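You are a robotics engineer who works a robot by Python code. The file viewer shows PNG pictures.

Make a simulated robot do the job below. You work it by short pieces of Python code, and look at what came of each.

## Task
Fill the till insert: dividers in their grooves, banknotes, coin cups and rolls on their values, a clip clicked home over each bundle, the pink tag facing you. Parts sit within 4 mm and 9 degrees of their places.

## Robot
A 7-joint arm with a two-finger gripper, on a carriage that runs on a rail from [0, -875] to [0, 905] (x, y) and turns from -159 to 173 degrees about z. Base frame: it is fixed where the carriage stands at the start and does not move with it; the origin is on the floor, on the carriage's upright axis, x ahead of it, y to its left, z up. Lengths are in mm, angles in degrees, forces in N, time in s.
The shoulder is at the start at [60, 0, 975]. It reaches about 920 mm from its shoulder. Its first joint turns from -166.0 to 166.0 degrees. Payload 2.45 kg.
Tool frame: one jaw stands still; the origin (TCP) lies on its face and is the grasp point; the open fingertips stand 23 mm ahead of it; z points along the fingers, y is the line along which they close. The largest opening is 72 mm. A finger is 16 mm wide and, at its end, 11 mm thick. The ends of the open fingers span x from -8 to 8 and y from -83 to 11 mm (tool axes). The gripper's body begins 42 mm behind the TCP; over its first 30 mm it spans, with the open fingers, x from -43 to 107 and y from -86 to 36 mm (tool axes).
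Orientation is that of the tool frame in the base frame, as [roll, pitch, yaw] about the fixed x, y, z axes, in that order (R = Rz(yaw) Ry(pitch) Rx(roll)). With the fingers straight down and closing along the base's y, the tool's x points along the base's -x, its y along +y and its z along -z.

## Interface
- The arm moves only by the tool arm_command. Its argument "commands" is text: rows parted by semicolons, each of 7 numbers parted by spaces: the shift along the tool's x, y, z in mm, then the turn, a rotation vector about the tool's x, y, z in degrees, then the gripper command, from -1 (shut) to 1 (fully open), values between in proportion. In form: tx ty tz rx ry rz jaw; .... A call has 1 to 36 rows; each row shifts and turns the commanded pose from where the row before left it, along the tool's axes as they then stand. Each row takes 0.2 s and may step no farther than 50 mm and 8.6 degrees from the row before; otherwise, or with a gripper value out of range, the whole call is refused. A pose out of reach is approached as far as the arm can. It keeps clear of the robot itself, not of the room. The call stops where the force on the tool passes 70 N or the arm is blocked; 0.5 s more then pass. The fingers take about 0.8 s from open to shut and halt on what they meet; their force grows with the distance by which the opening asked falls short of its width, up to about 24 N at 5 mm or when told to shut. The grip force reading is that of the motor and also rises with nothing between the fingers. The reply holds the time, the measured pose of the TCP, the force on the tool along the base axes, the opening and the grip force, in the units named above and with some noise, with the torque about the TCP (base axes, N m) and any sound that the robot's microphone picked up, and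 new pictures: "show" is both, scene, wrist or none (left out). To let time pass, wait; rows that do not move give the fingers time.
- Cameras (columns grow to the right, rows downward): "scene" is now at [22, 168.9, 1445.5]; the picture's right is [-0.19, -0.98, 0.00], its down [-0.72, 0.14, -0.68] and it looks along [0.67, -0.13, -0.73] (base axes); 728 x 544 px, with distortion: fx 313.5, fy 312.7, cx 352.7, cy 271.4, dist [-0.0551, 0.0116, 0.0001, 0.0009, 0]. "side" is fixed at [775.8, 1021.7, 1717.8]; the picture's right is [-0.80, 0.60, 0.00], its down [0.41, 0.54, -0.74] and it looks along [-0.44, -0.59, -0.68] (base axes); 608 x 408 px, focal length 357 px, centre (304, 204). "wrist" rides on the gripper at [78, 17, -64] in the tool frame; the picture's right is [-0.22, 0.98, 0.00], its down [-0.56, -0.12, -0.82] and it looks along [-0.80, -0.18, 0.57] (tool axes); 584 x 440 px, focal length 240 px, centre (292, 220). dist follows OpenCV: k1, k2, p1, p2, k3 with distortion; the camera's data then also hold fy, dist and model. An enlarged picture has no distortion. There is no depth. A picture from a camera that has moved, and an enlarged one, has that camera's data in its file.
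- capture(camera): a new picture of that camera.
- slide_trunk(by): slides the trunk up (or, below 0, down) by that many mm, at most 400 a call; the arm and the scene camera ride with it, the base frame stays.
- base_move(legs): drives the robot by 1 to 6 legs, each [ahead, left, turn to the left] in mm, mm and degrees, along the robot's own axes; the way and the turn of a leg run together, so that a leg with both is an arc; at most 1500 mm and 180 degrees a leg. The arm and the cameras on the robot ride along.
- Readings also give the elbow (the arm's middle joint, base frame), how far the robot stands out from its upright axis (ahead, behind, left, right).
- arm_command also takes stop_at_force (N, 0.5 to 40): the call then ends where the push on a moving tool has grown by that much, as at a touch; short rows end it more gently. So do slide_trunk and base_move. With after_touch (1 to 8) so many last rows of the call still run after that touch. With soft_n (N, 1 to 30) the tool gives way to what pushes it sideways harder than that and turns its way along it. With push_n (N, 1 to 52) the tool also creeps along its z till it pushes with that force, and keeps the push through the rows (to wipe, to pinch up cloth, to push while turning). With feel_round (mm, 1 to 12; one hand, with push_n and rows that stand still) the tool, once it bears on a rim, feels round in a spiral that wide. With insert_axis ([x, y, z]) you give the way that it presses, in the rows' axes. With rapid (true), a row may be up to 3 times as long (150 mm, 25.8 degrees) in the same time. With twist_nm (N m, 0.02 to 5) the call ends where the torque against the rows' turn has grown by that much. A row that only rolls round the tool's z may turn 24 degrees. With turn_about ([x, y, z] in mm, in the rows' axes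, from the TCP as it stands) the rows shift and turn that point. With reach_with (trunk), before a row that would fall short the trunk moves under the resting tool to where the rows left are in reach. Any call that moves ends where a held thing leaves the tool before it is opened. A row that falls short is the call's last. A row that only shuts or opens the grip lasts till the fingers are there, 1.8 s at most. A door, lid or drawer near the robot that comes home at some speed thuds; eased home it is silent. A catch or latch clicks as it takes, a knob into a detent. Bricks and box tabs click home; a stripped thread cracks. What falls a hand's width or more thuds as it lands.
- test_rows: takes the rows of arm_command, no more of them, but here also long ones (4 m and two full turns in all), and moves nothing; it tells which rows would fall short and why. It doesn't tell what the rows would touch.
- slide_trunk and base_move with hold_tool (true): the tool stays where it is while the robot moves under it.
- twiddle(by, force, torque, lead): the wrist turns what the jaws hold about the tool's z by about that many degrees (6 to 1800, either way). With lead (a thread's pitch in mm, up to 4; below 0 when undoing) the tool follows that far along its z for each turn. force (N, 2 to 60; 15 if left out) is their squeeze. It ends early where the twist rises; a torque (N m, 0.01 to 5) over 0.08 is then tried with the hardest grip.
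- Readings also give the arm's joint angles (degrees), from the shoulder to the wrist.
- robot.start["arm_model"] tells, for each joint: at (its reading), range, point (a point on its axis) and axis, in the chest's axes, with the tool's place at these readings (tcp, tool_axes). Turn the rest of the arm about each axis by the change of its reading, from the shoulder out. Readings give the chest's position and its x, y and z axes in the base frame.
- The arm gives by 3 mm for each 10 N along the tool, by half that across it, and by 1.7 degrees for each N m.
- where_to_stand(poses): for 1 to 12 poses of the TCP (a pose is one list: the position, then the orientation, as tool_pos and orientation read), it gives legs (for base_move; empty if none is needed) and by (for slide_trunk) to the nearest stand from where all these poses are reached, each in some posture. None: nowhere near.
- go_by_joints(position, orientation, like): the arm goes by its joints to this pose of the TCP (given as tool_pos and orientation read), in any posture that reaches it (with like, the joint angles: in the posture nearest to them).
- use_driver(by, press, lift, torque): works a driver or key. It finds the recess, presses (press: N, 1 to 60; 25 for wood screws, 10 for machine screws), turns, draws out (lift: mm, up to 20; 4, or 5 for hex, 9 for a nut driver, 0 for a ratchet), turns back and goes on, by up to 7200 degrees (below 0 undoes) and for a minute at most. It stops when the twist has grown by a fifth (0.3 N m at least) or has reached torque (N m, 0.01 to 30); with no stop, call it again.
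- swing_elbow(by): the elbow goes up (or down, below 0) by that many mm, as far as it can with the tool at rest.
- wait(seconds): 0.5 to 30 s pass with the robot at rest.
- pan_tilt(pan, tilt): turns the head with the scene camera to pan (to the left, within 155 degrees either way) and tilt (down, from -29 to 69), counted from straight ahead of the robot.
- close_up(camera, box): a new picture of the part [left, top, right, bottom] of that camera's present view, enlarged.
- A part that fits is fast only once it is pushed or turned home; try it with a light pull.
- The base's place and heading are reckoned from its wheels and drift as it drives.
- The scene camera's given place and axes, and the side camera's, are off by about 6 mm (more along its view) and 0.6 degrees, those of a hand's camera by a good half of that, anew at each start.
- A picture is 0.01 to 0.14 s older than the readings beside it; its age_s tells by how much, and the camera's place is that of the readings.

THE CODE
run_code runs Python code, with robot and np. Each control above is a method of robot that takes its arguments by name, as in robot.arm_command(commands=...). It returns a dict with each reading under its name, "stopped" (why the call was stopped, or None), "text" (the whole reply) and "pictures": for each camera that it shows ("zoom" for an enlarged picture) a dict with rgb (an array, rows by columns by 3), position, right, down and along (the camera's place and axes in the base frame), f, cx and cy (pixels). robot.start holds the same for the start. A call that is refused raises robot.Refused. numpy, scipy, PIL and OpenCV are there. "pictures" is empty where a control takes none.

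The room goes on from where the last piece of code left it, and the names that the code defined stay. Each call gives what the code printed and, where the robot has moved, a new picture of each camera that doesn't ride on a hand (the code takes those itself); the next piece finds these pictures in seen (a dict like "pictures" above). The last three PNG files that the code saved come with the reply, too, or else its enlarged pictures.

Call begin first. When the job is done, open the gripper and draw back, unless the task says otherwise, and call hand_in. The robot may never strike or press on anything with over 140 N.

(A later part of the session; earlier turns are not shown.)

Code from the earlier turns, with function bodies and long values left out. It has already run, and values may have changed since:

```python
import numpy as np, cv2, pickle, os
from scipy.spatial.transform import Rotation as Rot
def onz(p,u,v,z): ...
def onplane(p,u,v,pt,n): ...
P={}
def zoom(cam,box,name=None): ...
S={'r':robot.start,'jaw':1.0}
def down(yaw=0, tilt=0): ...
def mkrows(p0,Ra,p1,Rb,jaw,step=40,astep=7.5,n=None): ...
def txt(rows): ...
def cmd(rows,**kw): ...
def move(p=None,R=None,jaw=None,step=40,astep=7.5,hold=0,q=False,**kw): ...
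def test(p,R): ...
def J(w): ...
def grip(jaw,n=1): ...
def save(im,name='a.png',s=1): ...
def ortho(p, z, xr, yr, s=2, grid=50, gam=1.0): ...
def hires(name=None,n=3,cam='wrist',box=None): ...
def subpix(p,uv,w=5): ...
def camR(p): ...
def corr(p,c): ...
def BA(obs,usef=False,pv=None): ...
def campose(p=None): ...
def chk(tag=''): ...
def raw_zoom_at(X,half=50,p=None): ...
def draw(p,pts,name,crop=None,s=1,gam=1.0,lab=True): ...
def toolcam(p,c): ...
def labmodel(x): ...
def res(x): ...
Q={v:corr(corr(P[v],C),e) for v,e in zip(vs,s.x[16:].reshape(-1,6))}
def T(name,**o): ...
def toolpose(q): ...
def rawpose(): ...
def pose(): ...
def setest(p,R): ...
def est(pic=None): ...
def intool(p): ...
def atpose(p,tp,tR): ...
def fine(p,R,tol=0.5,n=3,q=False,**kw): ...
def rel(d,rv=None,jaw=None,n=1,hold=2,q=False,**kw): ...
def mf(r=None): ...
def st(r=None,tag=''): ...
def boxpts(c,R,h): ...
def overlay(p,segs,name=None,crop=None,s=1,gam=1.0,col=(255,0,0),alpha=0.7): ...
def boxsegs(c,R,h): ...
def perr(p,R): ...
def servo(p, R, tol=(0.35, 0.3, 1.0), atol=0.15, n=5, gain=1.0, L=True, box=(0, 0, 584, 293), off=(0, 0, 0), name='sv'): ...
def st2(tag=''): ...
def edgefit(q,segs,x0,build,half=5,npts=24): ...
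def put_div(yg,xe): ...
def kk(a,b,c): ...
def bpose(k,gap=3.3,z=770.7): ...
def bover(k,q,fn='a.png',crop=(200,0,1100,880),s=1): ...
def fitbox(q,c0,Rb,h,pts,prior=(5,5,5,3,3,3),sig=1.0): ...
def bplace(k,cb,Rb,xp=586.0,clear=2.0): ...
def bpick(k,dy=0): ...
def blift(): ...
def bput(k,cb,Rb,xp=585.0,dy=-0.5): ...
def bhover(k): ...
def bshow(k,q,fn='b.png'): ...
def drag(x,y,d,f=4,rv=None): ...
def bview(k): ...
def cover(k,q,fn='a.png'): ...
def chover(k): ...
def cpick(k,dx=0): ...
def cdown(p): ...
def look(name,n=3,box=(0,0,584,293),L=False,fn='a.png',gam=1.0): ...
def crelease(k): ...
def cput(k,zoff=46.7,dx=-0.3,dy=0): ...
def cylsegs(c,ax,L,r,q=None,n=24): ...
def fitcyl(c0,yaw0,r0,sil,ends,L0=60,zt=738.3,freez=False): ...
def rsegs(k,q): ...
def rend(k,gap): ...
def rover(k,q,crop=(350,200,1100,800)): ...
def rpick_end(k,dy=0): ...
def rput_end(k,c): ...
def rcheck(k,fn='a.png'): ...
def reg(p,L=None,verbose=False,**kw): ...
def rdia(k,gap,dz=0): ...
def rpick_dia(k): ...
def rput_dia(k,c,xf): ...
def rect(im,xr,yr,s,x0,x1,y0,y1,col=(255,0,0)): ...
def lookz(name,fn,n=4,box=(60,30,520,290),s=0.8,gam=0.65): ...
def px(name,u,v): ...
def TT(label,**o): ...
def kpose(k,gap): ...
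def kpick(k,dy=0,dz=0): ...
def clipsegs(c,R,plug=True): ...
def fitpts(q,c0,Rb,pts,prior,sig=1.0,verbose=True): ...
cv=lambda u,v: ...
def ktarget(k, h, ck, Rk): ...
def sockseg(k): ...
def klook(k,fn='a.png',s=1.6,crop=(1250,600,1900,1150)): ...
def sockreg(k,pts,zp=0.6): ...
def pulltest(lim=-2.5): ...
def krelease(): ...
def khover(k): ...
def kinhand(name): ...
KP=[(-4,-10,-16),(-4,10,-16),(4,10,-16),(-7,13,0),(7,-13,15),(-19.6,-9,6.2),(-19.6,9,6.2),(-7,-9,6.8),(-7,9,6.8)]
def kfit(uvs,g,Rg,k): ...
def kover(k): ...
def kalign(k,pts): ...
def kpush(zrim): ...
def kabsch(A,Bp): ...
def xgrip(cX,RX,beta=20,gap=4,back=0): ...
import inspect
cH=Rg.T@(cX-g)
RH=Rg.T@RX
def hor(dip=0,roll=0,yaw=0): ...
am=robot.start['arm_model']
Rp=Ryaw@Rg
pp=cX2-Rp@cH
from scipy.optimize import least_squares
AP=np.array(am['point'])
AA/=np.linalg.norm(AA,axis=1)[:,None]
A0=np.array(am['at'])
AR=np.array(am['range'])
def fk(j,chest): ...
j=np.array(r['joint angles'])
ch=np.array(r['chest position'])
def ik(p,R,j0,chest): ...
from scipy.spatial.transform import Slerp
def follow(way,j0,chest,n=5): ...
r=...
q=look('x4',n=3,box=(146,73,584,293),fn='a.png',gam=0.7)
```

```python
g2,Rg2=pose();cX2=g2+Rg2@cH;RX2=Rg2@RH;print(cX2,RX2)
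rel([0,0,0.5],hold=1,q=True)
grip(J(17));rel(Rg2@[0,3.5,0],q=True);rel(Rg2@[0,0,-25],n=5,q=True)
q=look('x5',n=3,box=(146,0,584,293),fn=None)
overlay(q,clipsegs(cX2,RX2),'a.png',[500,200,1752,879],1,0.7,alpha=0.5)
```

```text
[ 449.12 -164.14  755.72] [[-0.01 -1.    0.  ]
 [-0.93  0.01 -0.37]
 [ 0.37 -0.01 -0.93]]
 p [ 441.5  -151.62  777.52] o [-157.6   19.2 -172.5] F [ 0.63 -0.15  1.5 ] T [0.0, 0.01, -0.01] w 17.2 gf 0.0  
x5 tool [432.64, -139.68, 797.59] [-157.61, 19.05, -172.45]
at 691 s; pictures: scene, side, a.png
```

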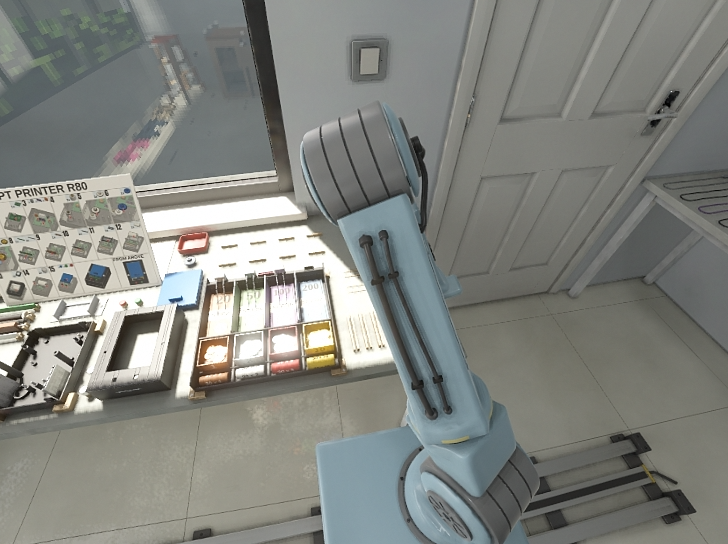

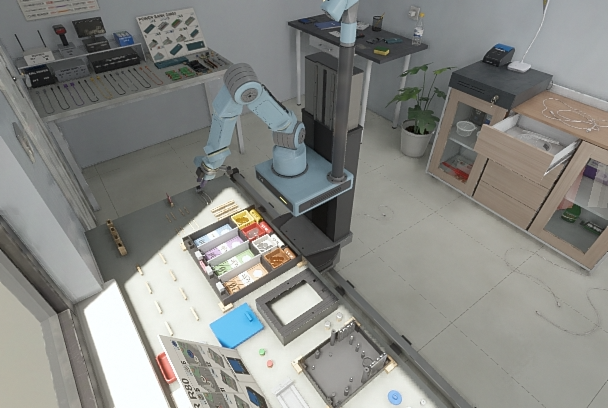

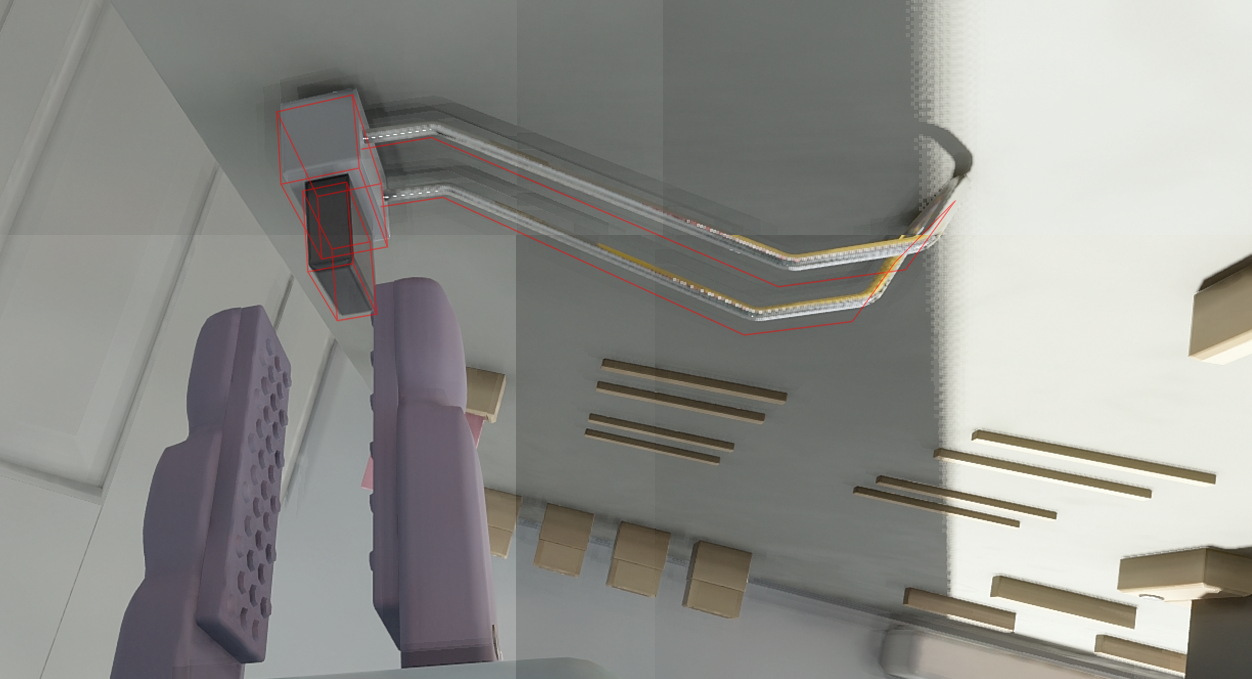

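```python
rel([0,0,90],n=4,q=True)
print(test([450,-230,900],down(-90,0)))
move([450,-230,900],down(-90,0),jaw=J(40),step=25,hold=1)
r=robot.base_move(legs=[[0,-250,0]],hold_tool=True);S['r']=r;print(r['text'])
```

```text
every row is in reach
 p [ 450.9  -227.73  901.12] o [179.9   0.3  89.9] F [-0.9  0.5 -0.7] T [-0.02, 0.0, 0.02] w 39.9 gf 0.1  
time_s: 701.0
tool_pos: [449.6, -229.9, 902.4]
orientation: [179.9, 0.3, 90.1]
contact_force: [0.0, -0.6, 0.2]
ft_torque: [0.01, 0.04, 0.0]
gripper_width: 39.9
gripper_force: 0.1
joint angles: [-48.7, 23.9, -47.0, 122.6, 11.8, 50.5, 62.1]
elbow: [206.0, -180.8, 1294.5]
trunk travel left (down, up): [-418.0, 172.0]
robot x, y, heading: [-1.0, -306.2, -0.1]
stands out: [510.0, 228.0, 1419.0, 781.0]
chest position: [0.3, -304.7, 934.8]
chest axes: [[1.0, -0.0009, 0.0], [0.0009, 1.0, 0.0002], [0.0, -0.0002, 1.0]]
head pan, tilt: [-10.8, 47.2]
at 701 s; pictures: scene, side
```

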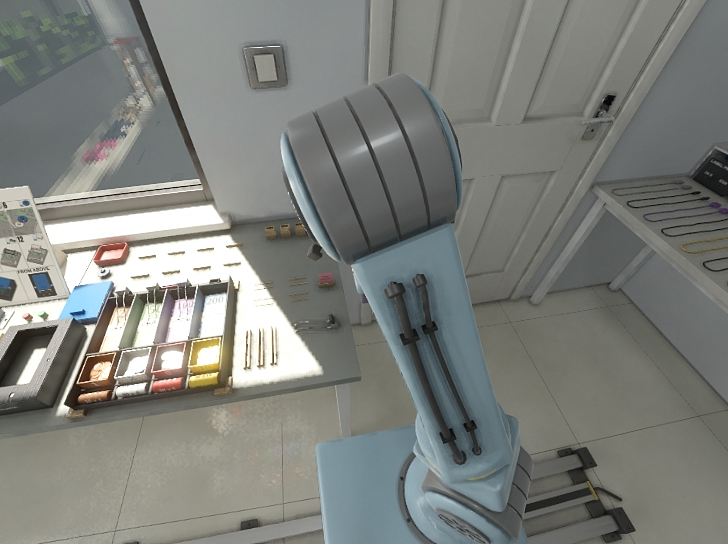

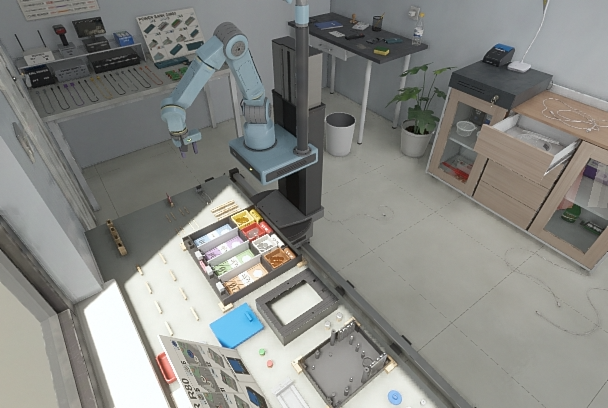

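```python
def testway(way,step=48,astep=8.4):
    p0,Ra=pose();rows=[]
    for p,R in way:
        ang=np.degrees(np.linalg.norm(Rot.from_matrix(Ra.T@R).as_rotvec()))
        n=int(max(1,np.ceil(ang/25),np.ceil(np.linalg.norm(np.array(p)-p0)/150)))
        rows+=mkrows(p0,Ra,np.array(p,float),R,S['jaw'],n=n);p0,Ra=np.array(p,float),R
    return robot.test_rows(commands=txt(rows))['text']
way=[([466,-250,810],hor(10)),([466,-184,753],hor(10)),([466,-200,900],hor(10)),([466,-200,900],hor(5,90)),([466,-200,900],hor(0,180)),([440,-184,765],hor(0,180))]
print(testway(way))
move([466,-250,810],hor(10),step=20,astep=5,hold=2);print(S['r']['joint angles'],S['r']['elbow'])
q=look('h1',n=3,box=(97,0,487,293),fn=None)
overlay(q,clipsegs(cX2,RX2),'a.png',[291,0,1461,879],1,0.7,alpha=0.5)
```

```text
every row is in reach
 p [ 465.41 -249.62  812.31] o [-179.   -80.1   88.7] F [ 0.01 -0.07  0.28] T [-0.02, -0.01, 0.0] w 39.9 gf 0.1  
[16.7, 51.4, -0.8, 120.6, 41.1, 100.0, -23.1] [386.2, -404.2, 1161.3]
h1 tool [465.45, -250.79, 811.19] [-179.26, -80.04, 88.96]
at 705 s; pictures: scene, side, a.png
```

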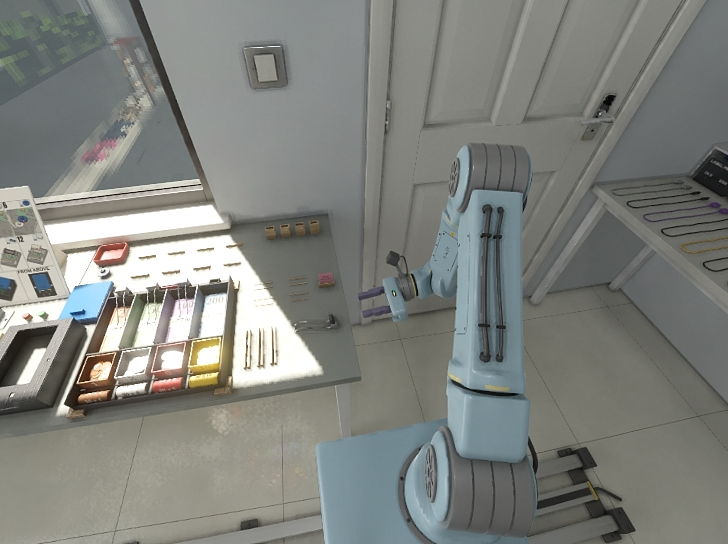

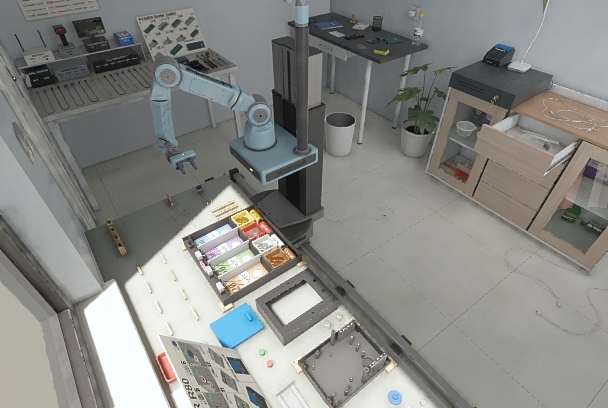

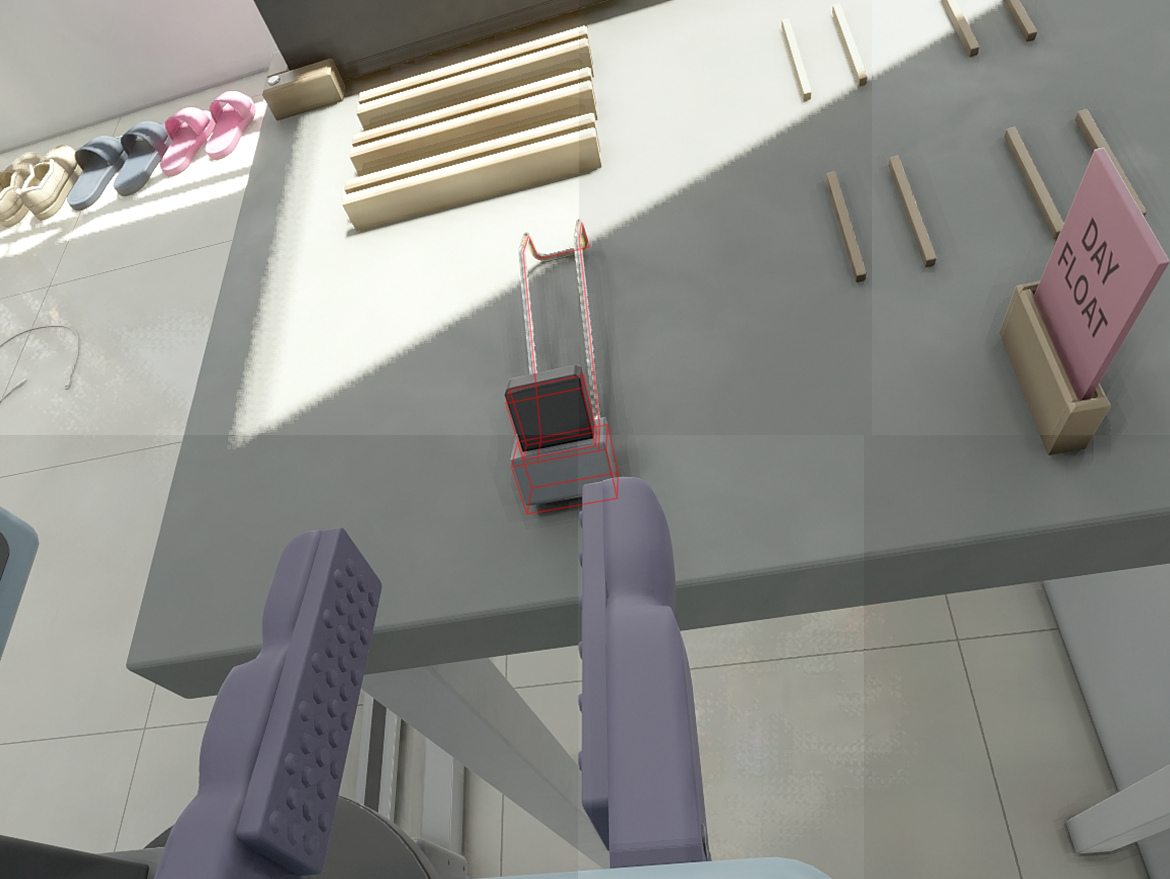

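```python
cX3=cX2+[0,1.8,-0.8]
hc=cX3+RX2@[0,0,7.5];print(hc)
Rh=hor(10)
ph=hc-Rh@np.array([-2.5,-19,16]);print(ph)
move(ph+[0,-30,14],Rh,step=10,hold=2,stop_at_force=3);est()
move(ph+[0,-14,6],Rh,step=4,hold=2,stop_at_force=3)
q=look('h2',n=4,box=(146,0,438,293),fn=None)
overlay(q,clipsegs(cX3,RX2),'a.png',[700,200,1600,1150],1,0.7,alpha=0.5)
```

```text
[ 449.14 -165.09  747.94]
[ 468.14 -180.42  753.19]
 p [ 467.79 -206.82  768.31] o [-179.1  -80.    89.4] F [ 0.24 -0.09 -0.26] T [0.03, 0.05, -0.02] w 39.9 gf 0.0  
 p [ 468.58 -193.92  760.91] o [178.  -80.   92.3] F [-0.15  0.36  0.1 ] T [-0.01, 0.02, -0.01] w 39.9 gf 0.0  
h2 tool [468.97, -195.13, 759.41] [178.2, -79.9, 92.07]
at 710 s; pictures: scene, side, a.png
```

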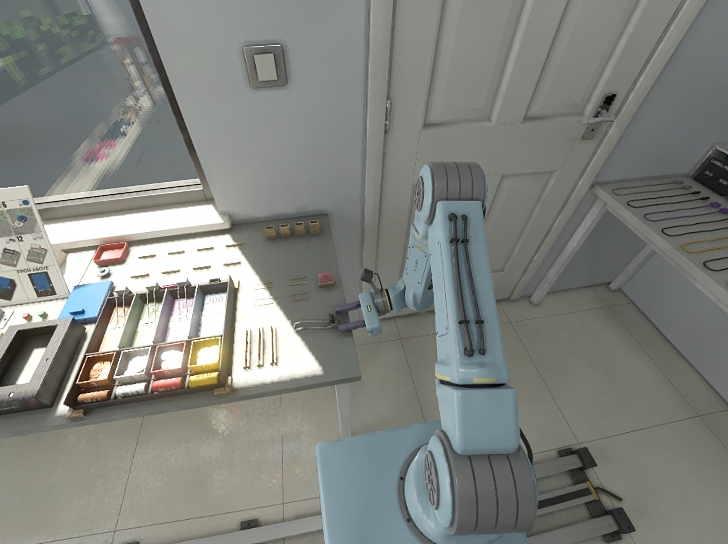

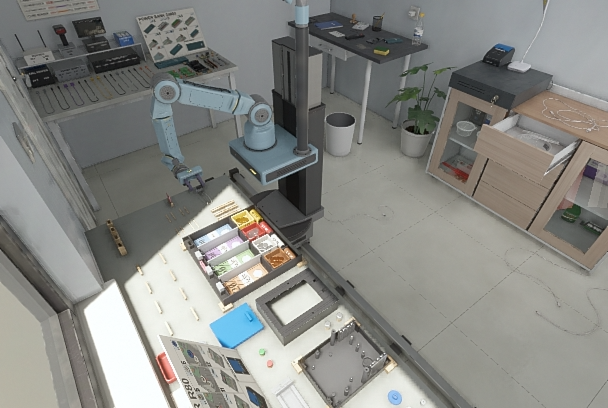

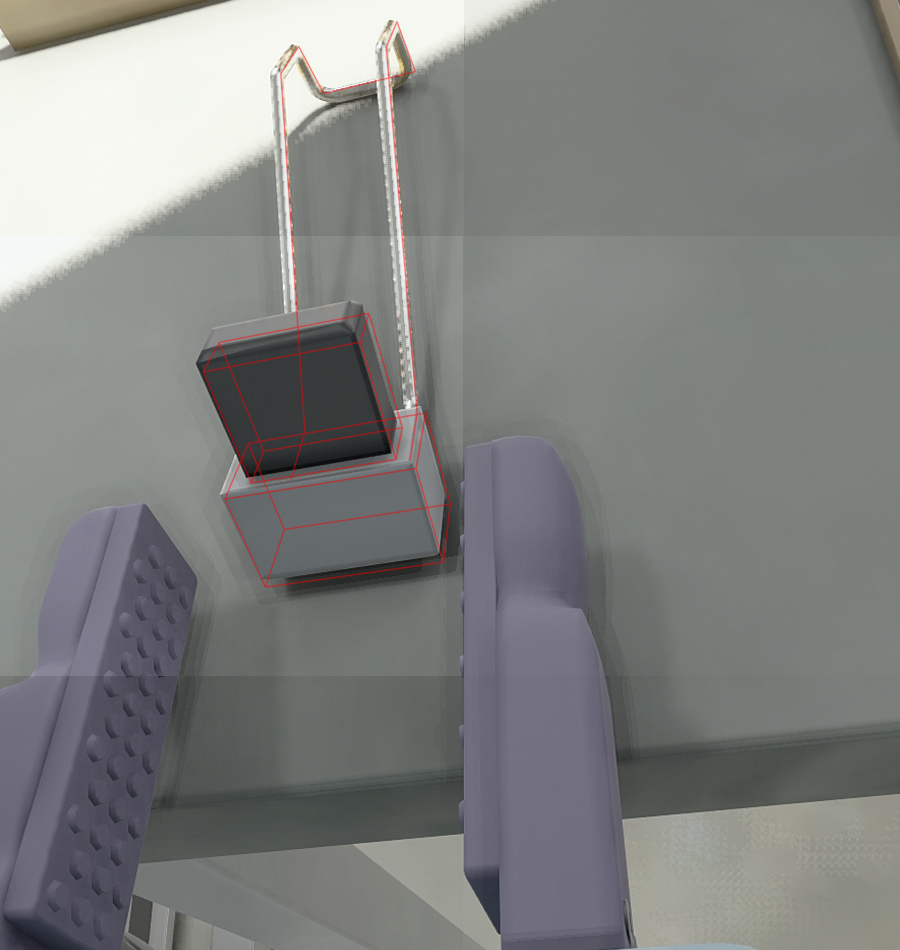

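```python
cX3=cX3+[-0.5,0.8,0];hc=cX3+RX2@[0,0,7.5]
ph=hc-Rh@np.array([-2.3,-17,15])
r=move(ph,Rh,step=3,hold=2,stop_at_force=3);print(est()[0]-ph)
assert not r['stopped']
ph=hc-Rh@np.array([-2.3,-13.5,15])
r=move(ph,Rh,step=2,hold=2,stop_at_force=3);print(est()[0]-ph)
grip(J(23));grip(-1,2);g3,Rg3=est()
cH=Rg3.T@(cX3-g3);RH=Rg3.T@RX2;print(cH,RH)
r=rel([0,0,8],n=4,hold=2,stop_at_force=8)
r=rel([0,0,22],n=5,hold=2,stop_at_force=8)
q=look('h3',n=4,box=(146,0,438,293),fn=None)
qt=intool(P['h3'])
overlay(qt,clipsegs(cH,RH),'a.png',[700,200,1600,1150],1,0.7,alpha=0.5)
```

```text
p [ 466.2  -178.12  753.31] o [178.  -79.9  91.8] F [ 0.02  0.39 -0.26] T [0.0, -0.01, 0.03] w 39.9 gf 0.1  
[-0.07 -0.5  -0.75]
 p [ 463.19 -177.62  755.01] o [-179.   -79.9   89.3] F [-0.22 -0.19  0.35] T [-0.03, 0.02, -0.04] w 39.9 gf 0.0  
[ 0.26 -0.74  0.55]
 p [ 463.18 -177.62  755.01] o [-179.   -80.1   89.5] F [0.11 0.19 0.07] T [-0.03, 0.01, 0.0] w 24.6 gf 11.7  
 p [ 463.08 -177.62  755.01] o [-179.   -80.    89.5] F [ 0.17  0.02 -0.35] T [-0.04, -0.01, 0.0] w 24.9 gf 23.3  
[  4.59 -13.67  17.41] [[ 0.2  -0.01 -0.98]
 [-0.01 -1.    0.  ]
 [-0.98  0.01 -0.2 ]]
 p [ 462.49 -176.72  762.51] o [-179.   -80.    89.3] F [0.04 0.05 0.14] T [-0.02, -0.03, -0.02] w 24.9 gf 22.6  
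 p [ 462.49 -178.12  784.22] o [-179.1  -80.1   89.4] F [-0.05 -0.12  0.02] T [-0.04, 0.01, -0.01] w 24.9 gf 22.3  
h3 tool [462.2, -178.96, 783.28] [-179.31, -80.05, 89.56]
at 717 s; pictures: scene, side, a.png
```

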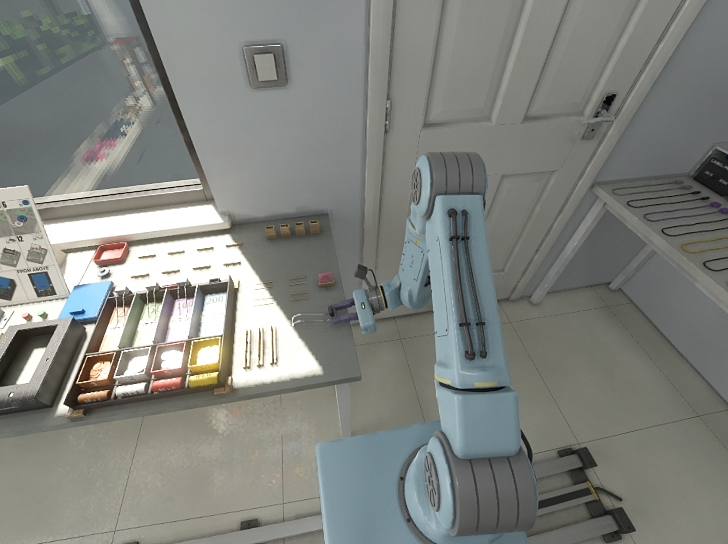

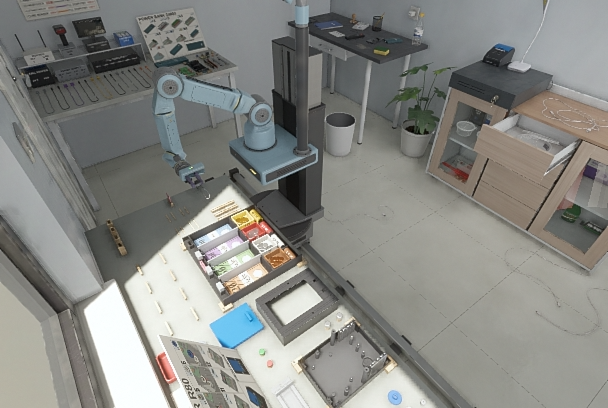

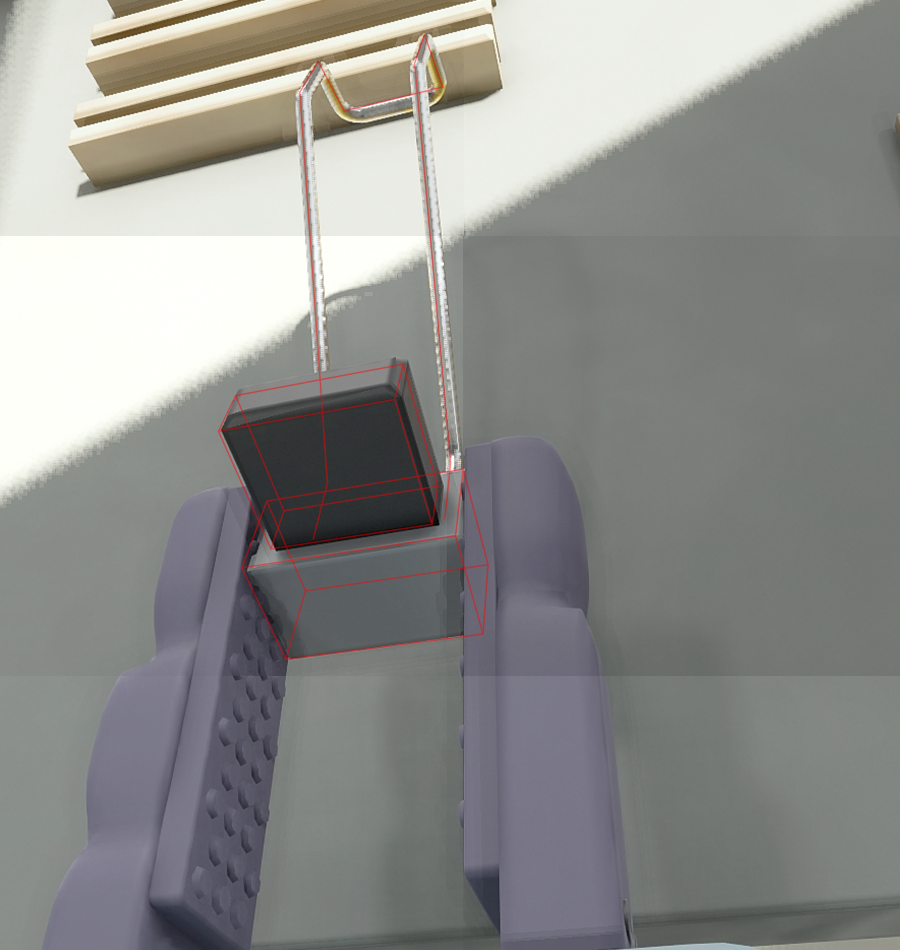

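```python
a=np.radians(13.5)
xc=np.array([0,-np.cos(a),-np.sin(a)]);zc=np.array([0,-np.sin(a),np.cos(a)]);RU=np.stack([xc,np.cross(zc,xc),zc],1)
cH[1]=-12.6
RHs=RH.copy()
Rpl=hor(-1.9,180);print(Rpl@RH,RU)
move([463,-185,930],hor(10),step=20,hold=1,q=True)
move([450,-185,930],hor(5,90),step=20,astep=6,q=True)
move([437,-185,930],Rpl,step=20,astep=6,hold=2);print(S['r']['joint angles'],S['r']['elbow'])
q=look('h4',n=4,box=(146,0,438,293),fn=None)
qt=intool(P['h4'])
overlay(qt,clipsegs(cH,RH),'a.png',[700,200,1600,1150],1,0.7,alpha=0.5)
```

```text
[[ 0.01  1.   -0.  ]
 [-0.97  0.01 -0.23]
 [-0.23  0.01  0.97]] [[ 0.    1.    0.  ]
 [-0.97  0.   -0.23]
 [-0.23  0.    0.97]]
 p [ 434.4  -186.6   931.18] o [-1.8 88.2 88.1] F [-0.03 -0.11 -0.4 ] T [-0.02, -0.01, 0.04] w 24.9 gf 22.7  
[-11.7, 40.4, -27.0, 130.8, 28.3, 142.7, 133.6] [346.9, -262.0, 1221.8]
h4 tool [434.43, -187.13, 929.92] [-3.3, 88.22, 86.62]
at 727 s; pictures: scene, side, a.png
```

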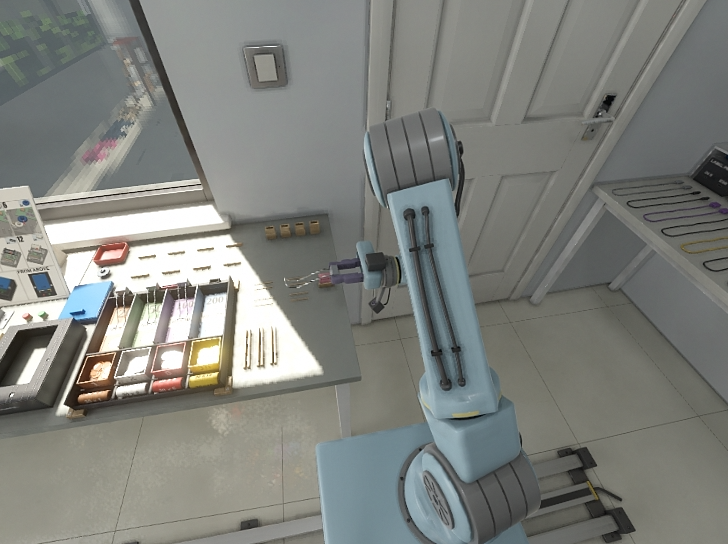

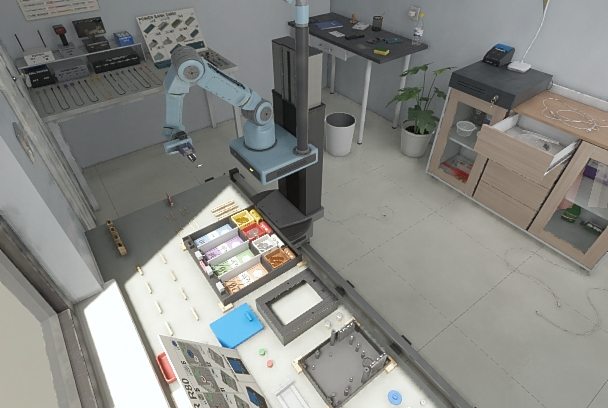

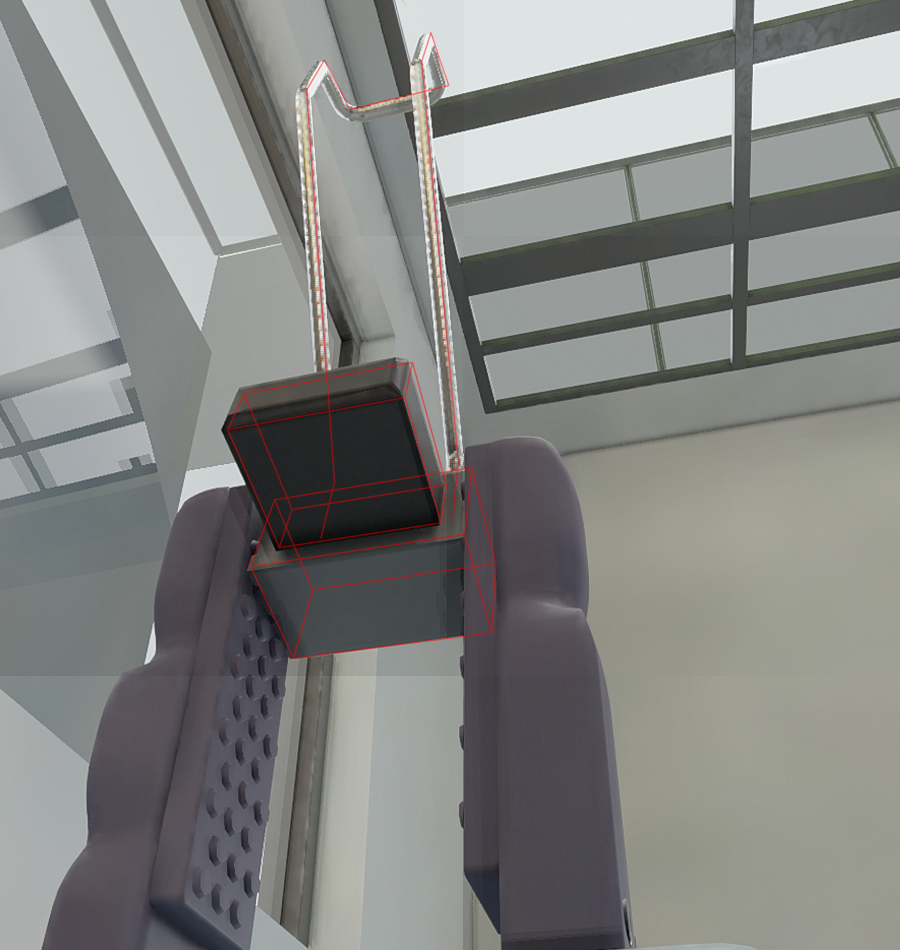

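```python
cH[1]=-13.1
low=[(Rpl@(cH+RH@np.array(X)))[2] for X in [(3.5,0,-16),(-68.2,0,-33.2),(-85.3,0,-33.7)]];print(low)
zc_=738.2-min(low);print(zc_)
ppl=np.array([437,-187,zc_])
r=move(ppl+[0,0,100],Rpl,step=15,hold=1,stop_at_force=4);est()
assert not r['stopped']
r=move(ppl+[0,0,25],Rpl,step=10,hold=2,stop_at_force=3);est()
assert not r['stopped']
r=move(ppl+[0,0,6],Rpl,step=4,hold=3,stop_at_force=2);est()
z=robot.close_up(camera='scene',box=[270,270,430,390]);save(z['pictures']['zoom']['rgb'],'a.png')
```

```text
[np.float64(-20.389416917609758), np.float64(-20.39750001567597), np.float64(-16.896674578823852)]
758.597500015676
 p [ 434.81 -186.2   858.98] o [-2.9 88.1 87. ] F [ 0.5 -0.7 -0.4] T [-0.01, 0.01, 0.02] w 24.9 gf 23.2  
 p [ 438.3  -187.19  783.5 ] o [ 6.5 87.6 96.4] F [ 0.02  0.02 -0.25] T [0.01, 0.01, -0.01] w 24.9 gf 22.8  
 p [ 439.1  -185.7   764.98] o [-2.6 88.2 87.3] F [ 0.43 -0.09  0.02] T [0.05, 0.04, 0.02] w 24.9 gf 23.3
at 735 s; pictures: scene, side, a.png
```

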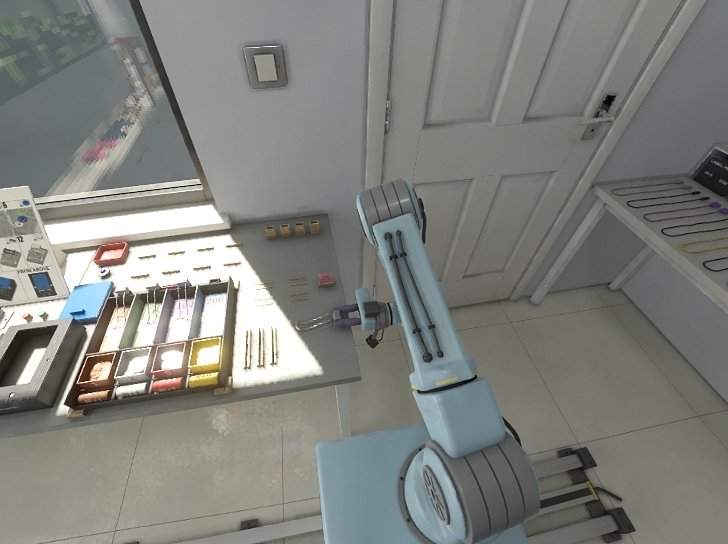

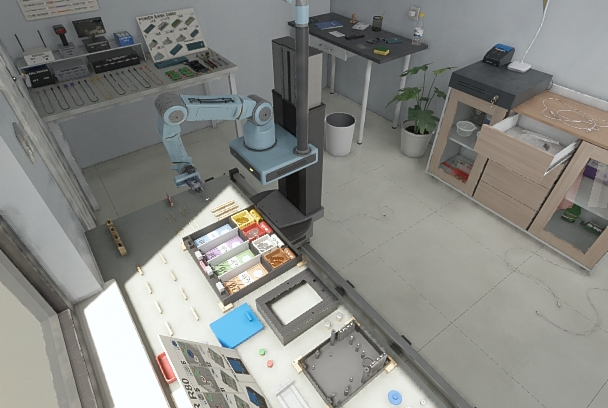

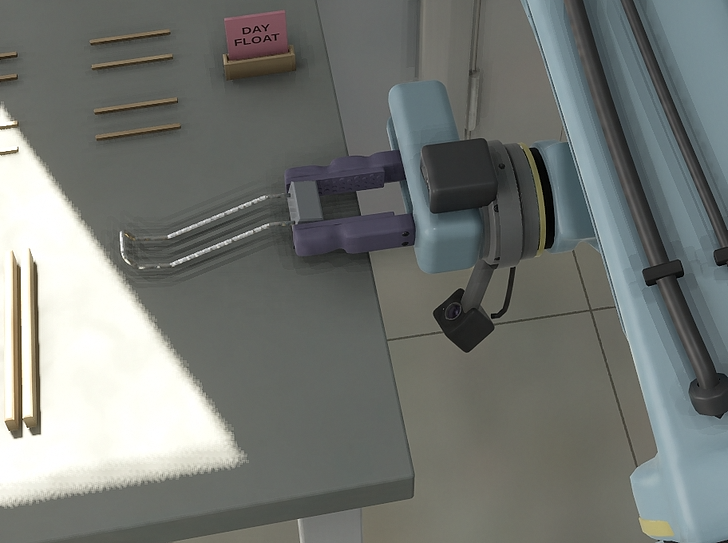

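```python
for i in range(9):
    r=rel([0,0,-1.5],n=1,hold=3)
    if mf()[2]>1.2: break
print(pose()[0]-ppl)
z=robot.close_up(camera='scene',box=[280,290,390,372]);save(z['pictures']['zoom']['rgb'],'a.png')
```

```text
p [ 438.01 -186.    764.58] o [-2.8 88.2 87.1] F [-0.19 -0.15 -0.01] T [0.02, -0.01, 0.02] w 24.9 gf 23.2  
 p [ 439.11 -185.4   762.88] o [-2.7 88.2 87.2] F [ 0.42 -0.37 -0.01] T [-0.01, -0.02, -0.03] w 24.9 gf 23.4  
 p [ 438.3  -186.2   760.88] o [-2.6 88.2 87.3] F [-0.21 -0.24 -0.29] T [0.04, -0.01, 0.02] w 24.9 gf 22.3  
 p [ 438.31 -186.2   760.59] o [-6.6 87.9 83.3] F [-0.42 -0.32  7.92] T [0.1, -0.06, 0.03] w 24.9 gf 23.5  
[1.31 0.8  1.99]
at 739 s; pictures: scene, side, a.png
```

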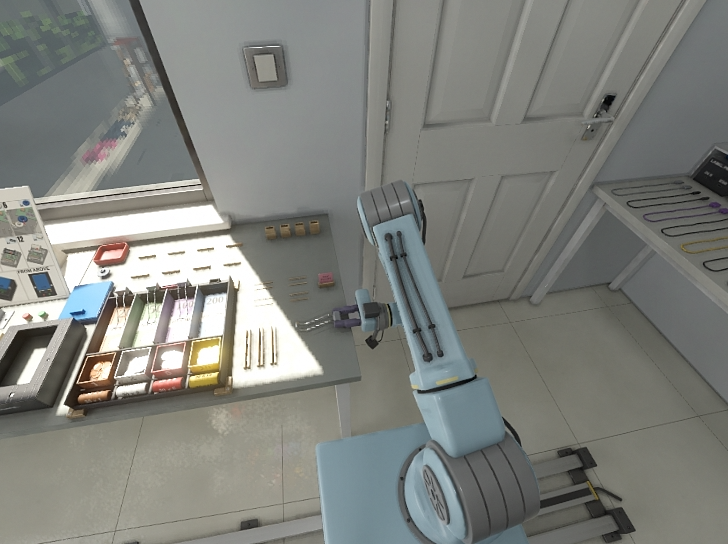

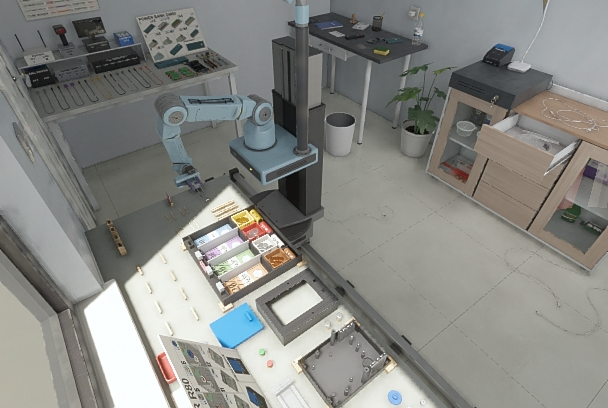

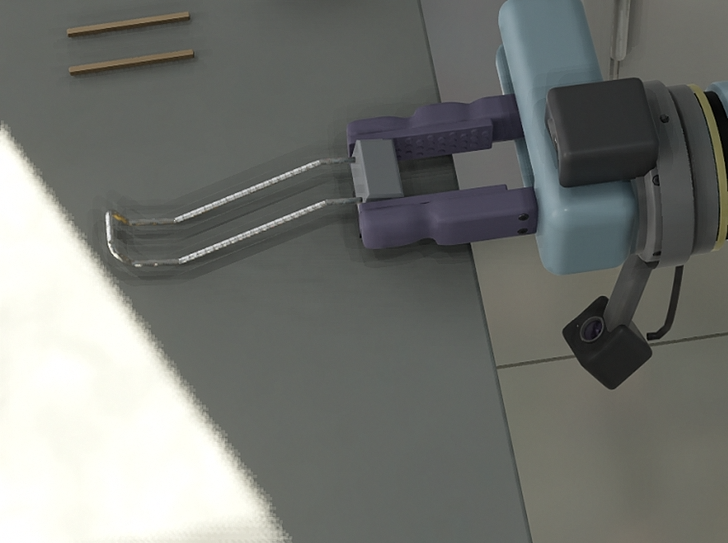

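```python
rel([0,0,0.9],n=1,hold=3)
g4,Rg4=est();cU=g4+Rg4@cH;RU2=Rg4@RH;print(cU)
grip(J(25.5));grip(J(29),2)
robot.wait(seconds=0.7)
z=robot.close_up(camera='scene',box=[280,290,390,372]);save(z['pictures']['zoom']['rgb'],'a.png')
```

```text
p [ 438.31 -186.1   760.69] o [-4.8 88.  85.1] F [-0.36 -0.28  4.15] T [0.08, -0.03, -0.01] w 24.9 gf 22.3  
[ 450.8  -169.57  757.08]
 p [ 438.31 -186.1   760.98] o [-2.9 88.2 87. ] F [ 0.06 -0.02  0.24] T [0.0, 0.0, 0.04] w 25.8 gf 1.3  
 p [ 438.31 -186.1   760.98] o [-2.9 88.2 87. ] F [-0.15  0.37 -0.02] T [0.0, -0.03, 0.01] w 28.9 gf 0.1
at 742 s; pictures: scene, side, a.png
```

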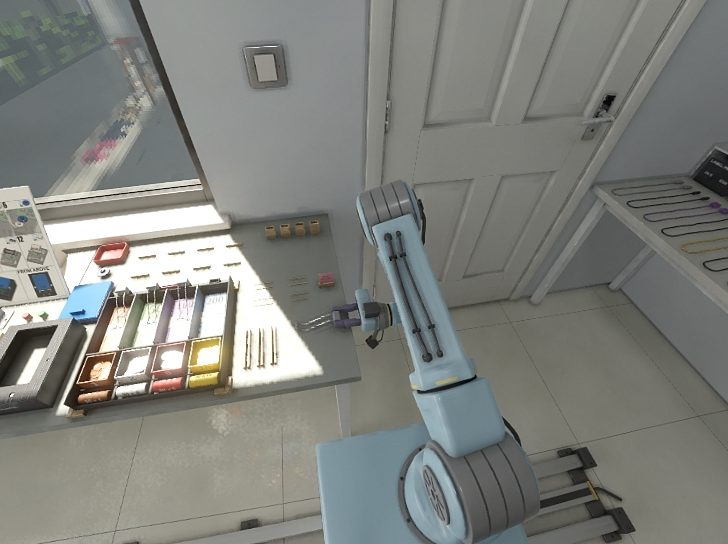

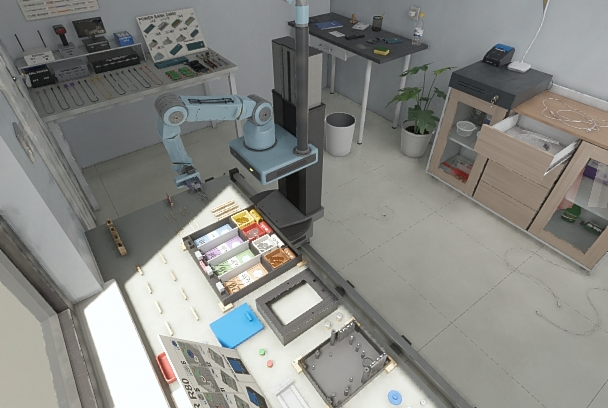

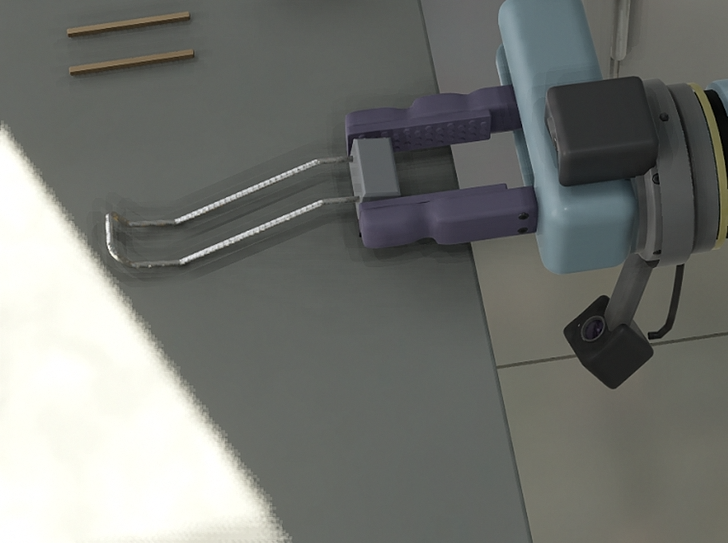

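```python
grip(J(40));rel([-6,0,0],n=2,q=True);rel([0,-40,4],n=6,q=True,stop_at_force=4)
move([435,-270,930],Rpl,step=25,q=True)
move([450,-270,930],hor(5,90),step=20,astep=7,q=True)
move([463,-270,930],hor(10),step=20,astep=7,q=True)
RV=down(-90,0)
print(test([468,-171,850],RV))
move([468,-190,880],RV,step=20,astep=6,q=True)
ckU=np.array([2.4,-18,27.])
pv=cU-RV@ckU;print(pv)
move(pv+[0,0,35],RV,step=15,hold=2,stop_at_force=3)
q=look('u1',n=4,box=(146,0,438,293),fn=None)
overlay(q,clipsegs(cU,RU),'a.png',[700,200,1600,1150],1,0.7,alpha=0.5)
```

```text
p [ 438.31 -186.1   760.98] o [-2.9 88.2 87. ] F [ 0.12  0.08 -0.21] T [-0.01, 0.01, 0.0] w 39.9 gf 0.1  
every row is in reach
[ 468.8  -171.97  784.08]
 p [ 470.29 -172.41  818.83] o [-179.8   -0.2   90.4] F [-0.02 -0.36 -0.11] T [-0.01, -0.04, -0.01] w 39.9 gf 0.2  
u1 tool [470.07, -173.49, 818.76] [-179.89, -0.16, 90.34]
at 760 s; pictures: scene, side, a.png
```

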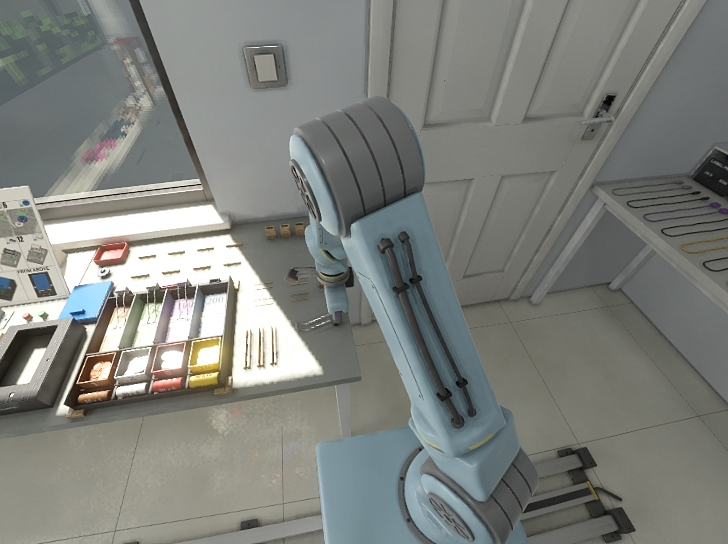

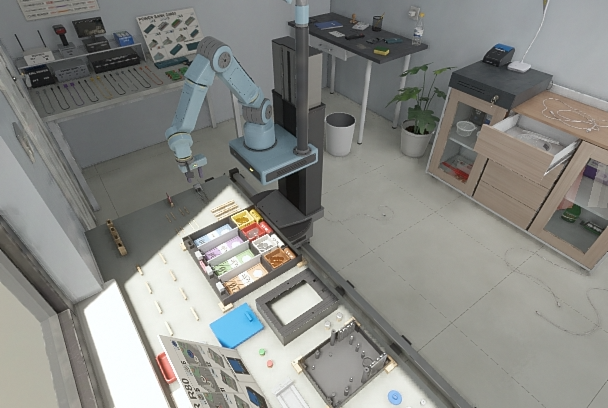

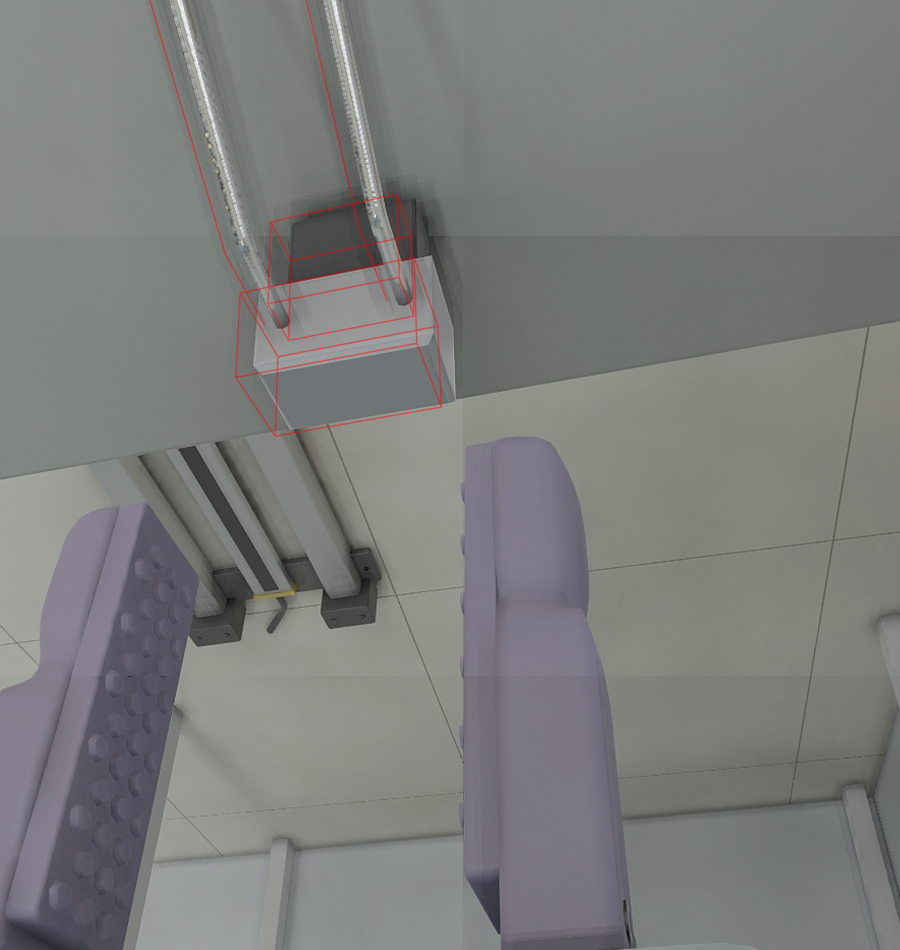

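```python
print(KP)
q=Q['u1']
pts=[((-7,-13,15),(253,366)),((-7,13,15),(434,336)),((-7,-13,0),(259,288)),((-7,13,0),(431,256)),((7,-13,15),(294,429)),((7,13,15),(457,401))]
res=fitpts(q,cU,RU,[(X,(700+u,200+v)) for X,(u,v) in pts],(5,5,1.0,0.7,0.5,2),2.0)
print(res)
cU2,RU3=res[0],res[1]
overlay(q,clipsegs(cU2,RU3),'a.png',[700,0,1300,750],1.4,0.7,alpha=0.5)
```

```text
[(-4, -10, -16), (-4, 10, -16), (4, 10, -16), (-7, 13, 0), (7, -13, 15), (-19.6, -9, 6.2), (-19.6, 9, 6.2), (-7, -9, 6.8), (-7, 9, 6.8)]
fit [453.04, -170.36, 755.33] [-0.46, -0.16, -0.16] res [1.1, 3.9, 0.4, 0.6, -0.6, -0.9, 0.4, -3.7, -2.3, 0.5, 0.1, 0.1]
(array([ 453.04, -170.36,  755.33]), array([[-0.  ,  1.  , -0.  ],
       [-0.97, -0.  , -0.23],
       [-0.23,  0.  ,  0.97]]))
at 760 s; pictures: a.png
```

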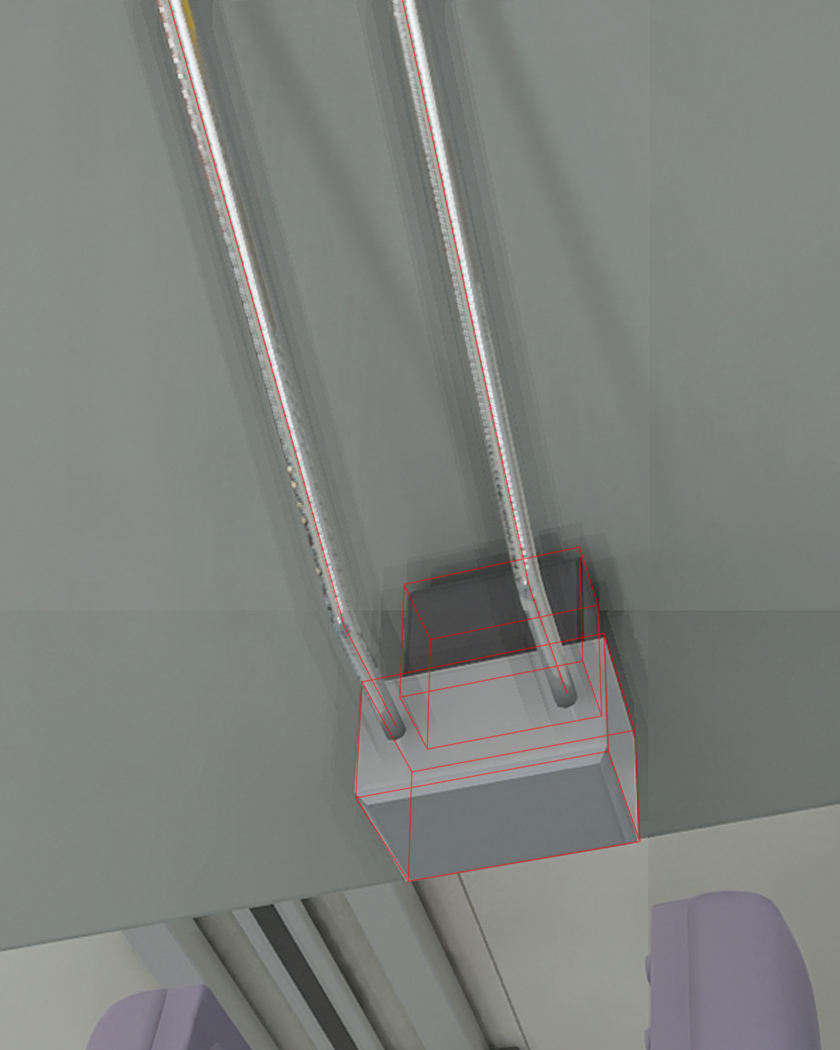

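```python
pv=cU2-RV@np.array([2.4,-18,26.7]);print(pv)
r=move(pv+[0,0,12],RV,step=6,hold=2,stop_at_force=3);est()
r=move(pv,RV,step=3,hold=2,stop_at_force=2);print(est()[0]-pv)
pv=cU2-RV@np.array([2.4,-14.0,26.7])
r=move(pv,RV,step=1.5,hold=2,stop_at_force=2)
q=look('u2',n=6,box=(200,73,394,219),fn=None);print(pose()[0]-pv)
overlay(q,clipsegs(cU2,RU3),'a.png',[1250,600,1950,1300],1.4,0.7,alpha=0.5)
```

```text
[ 471.04 -172.76  782.03]
 p [ 470.89 -172.01  795.83] o [-179.8   -0.2   89.9] F [-0.11  0.11 -0.01] T [0.01, 0.01, 0.0] w 39.9 gf 0.1  
 p [ 470.59 -172.23  779.32] o [-179.7    0.4   90. ] F [ 0.31 -0.24 -0.27] T [0.01, 0.0, 0.01] w 39.9 gf 0.1  
[-0.87 -0.48 -2.22]
 p [ 468.99 -171.51  782.43] o [-179.8   -0.2   89.9] F [-0.15  0.48 -0.01] T [0.02, 0.0, -0.03] w 39.9 gf 0.1  
u2 tool [468.2, -171.51, 782.96] [-179.82, -0.25, 89.98]
[1.15 1.25 0.93]
at 765 s; pictures: scene, side, a.png
```

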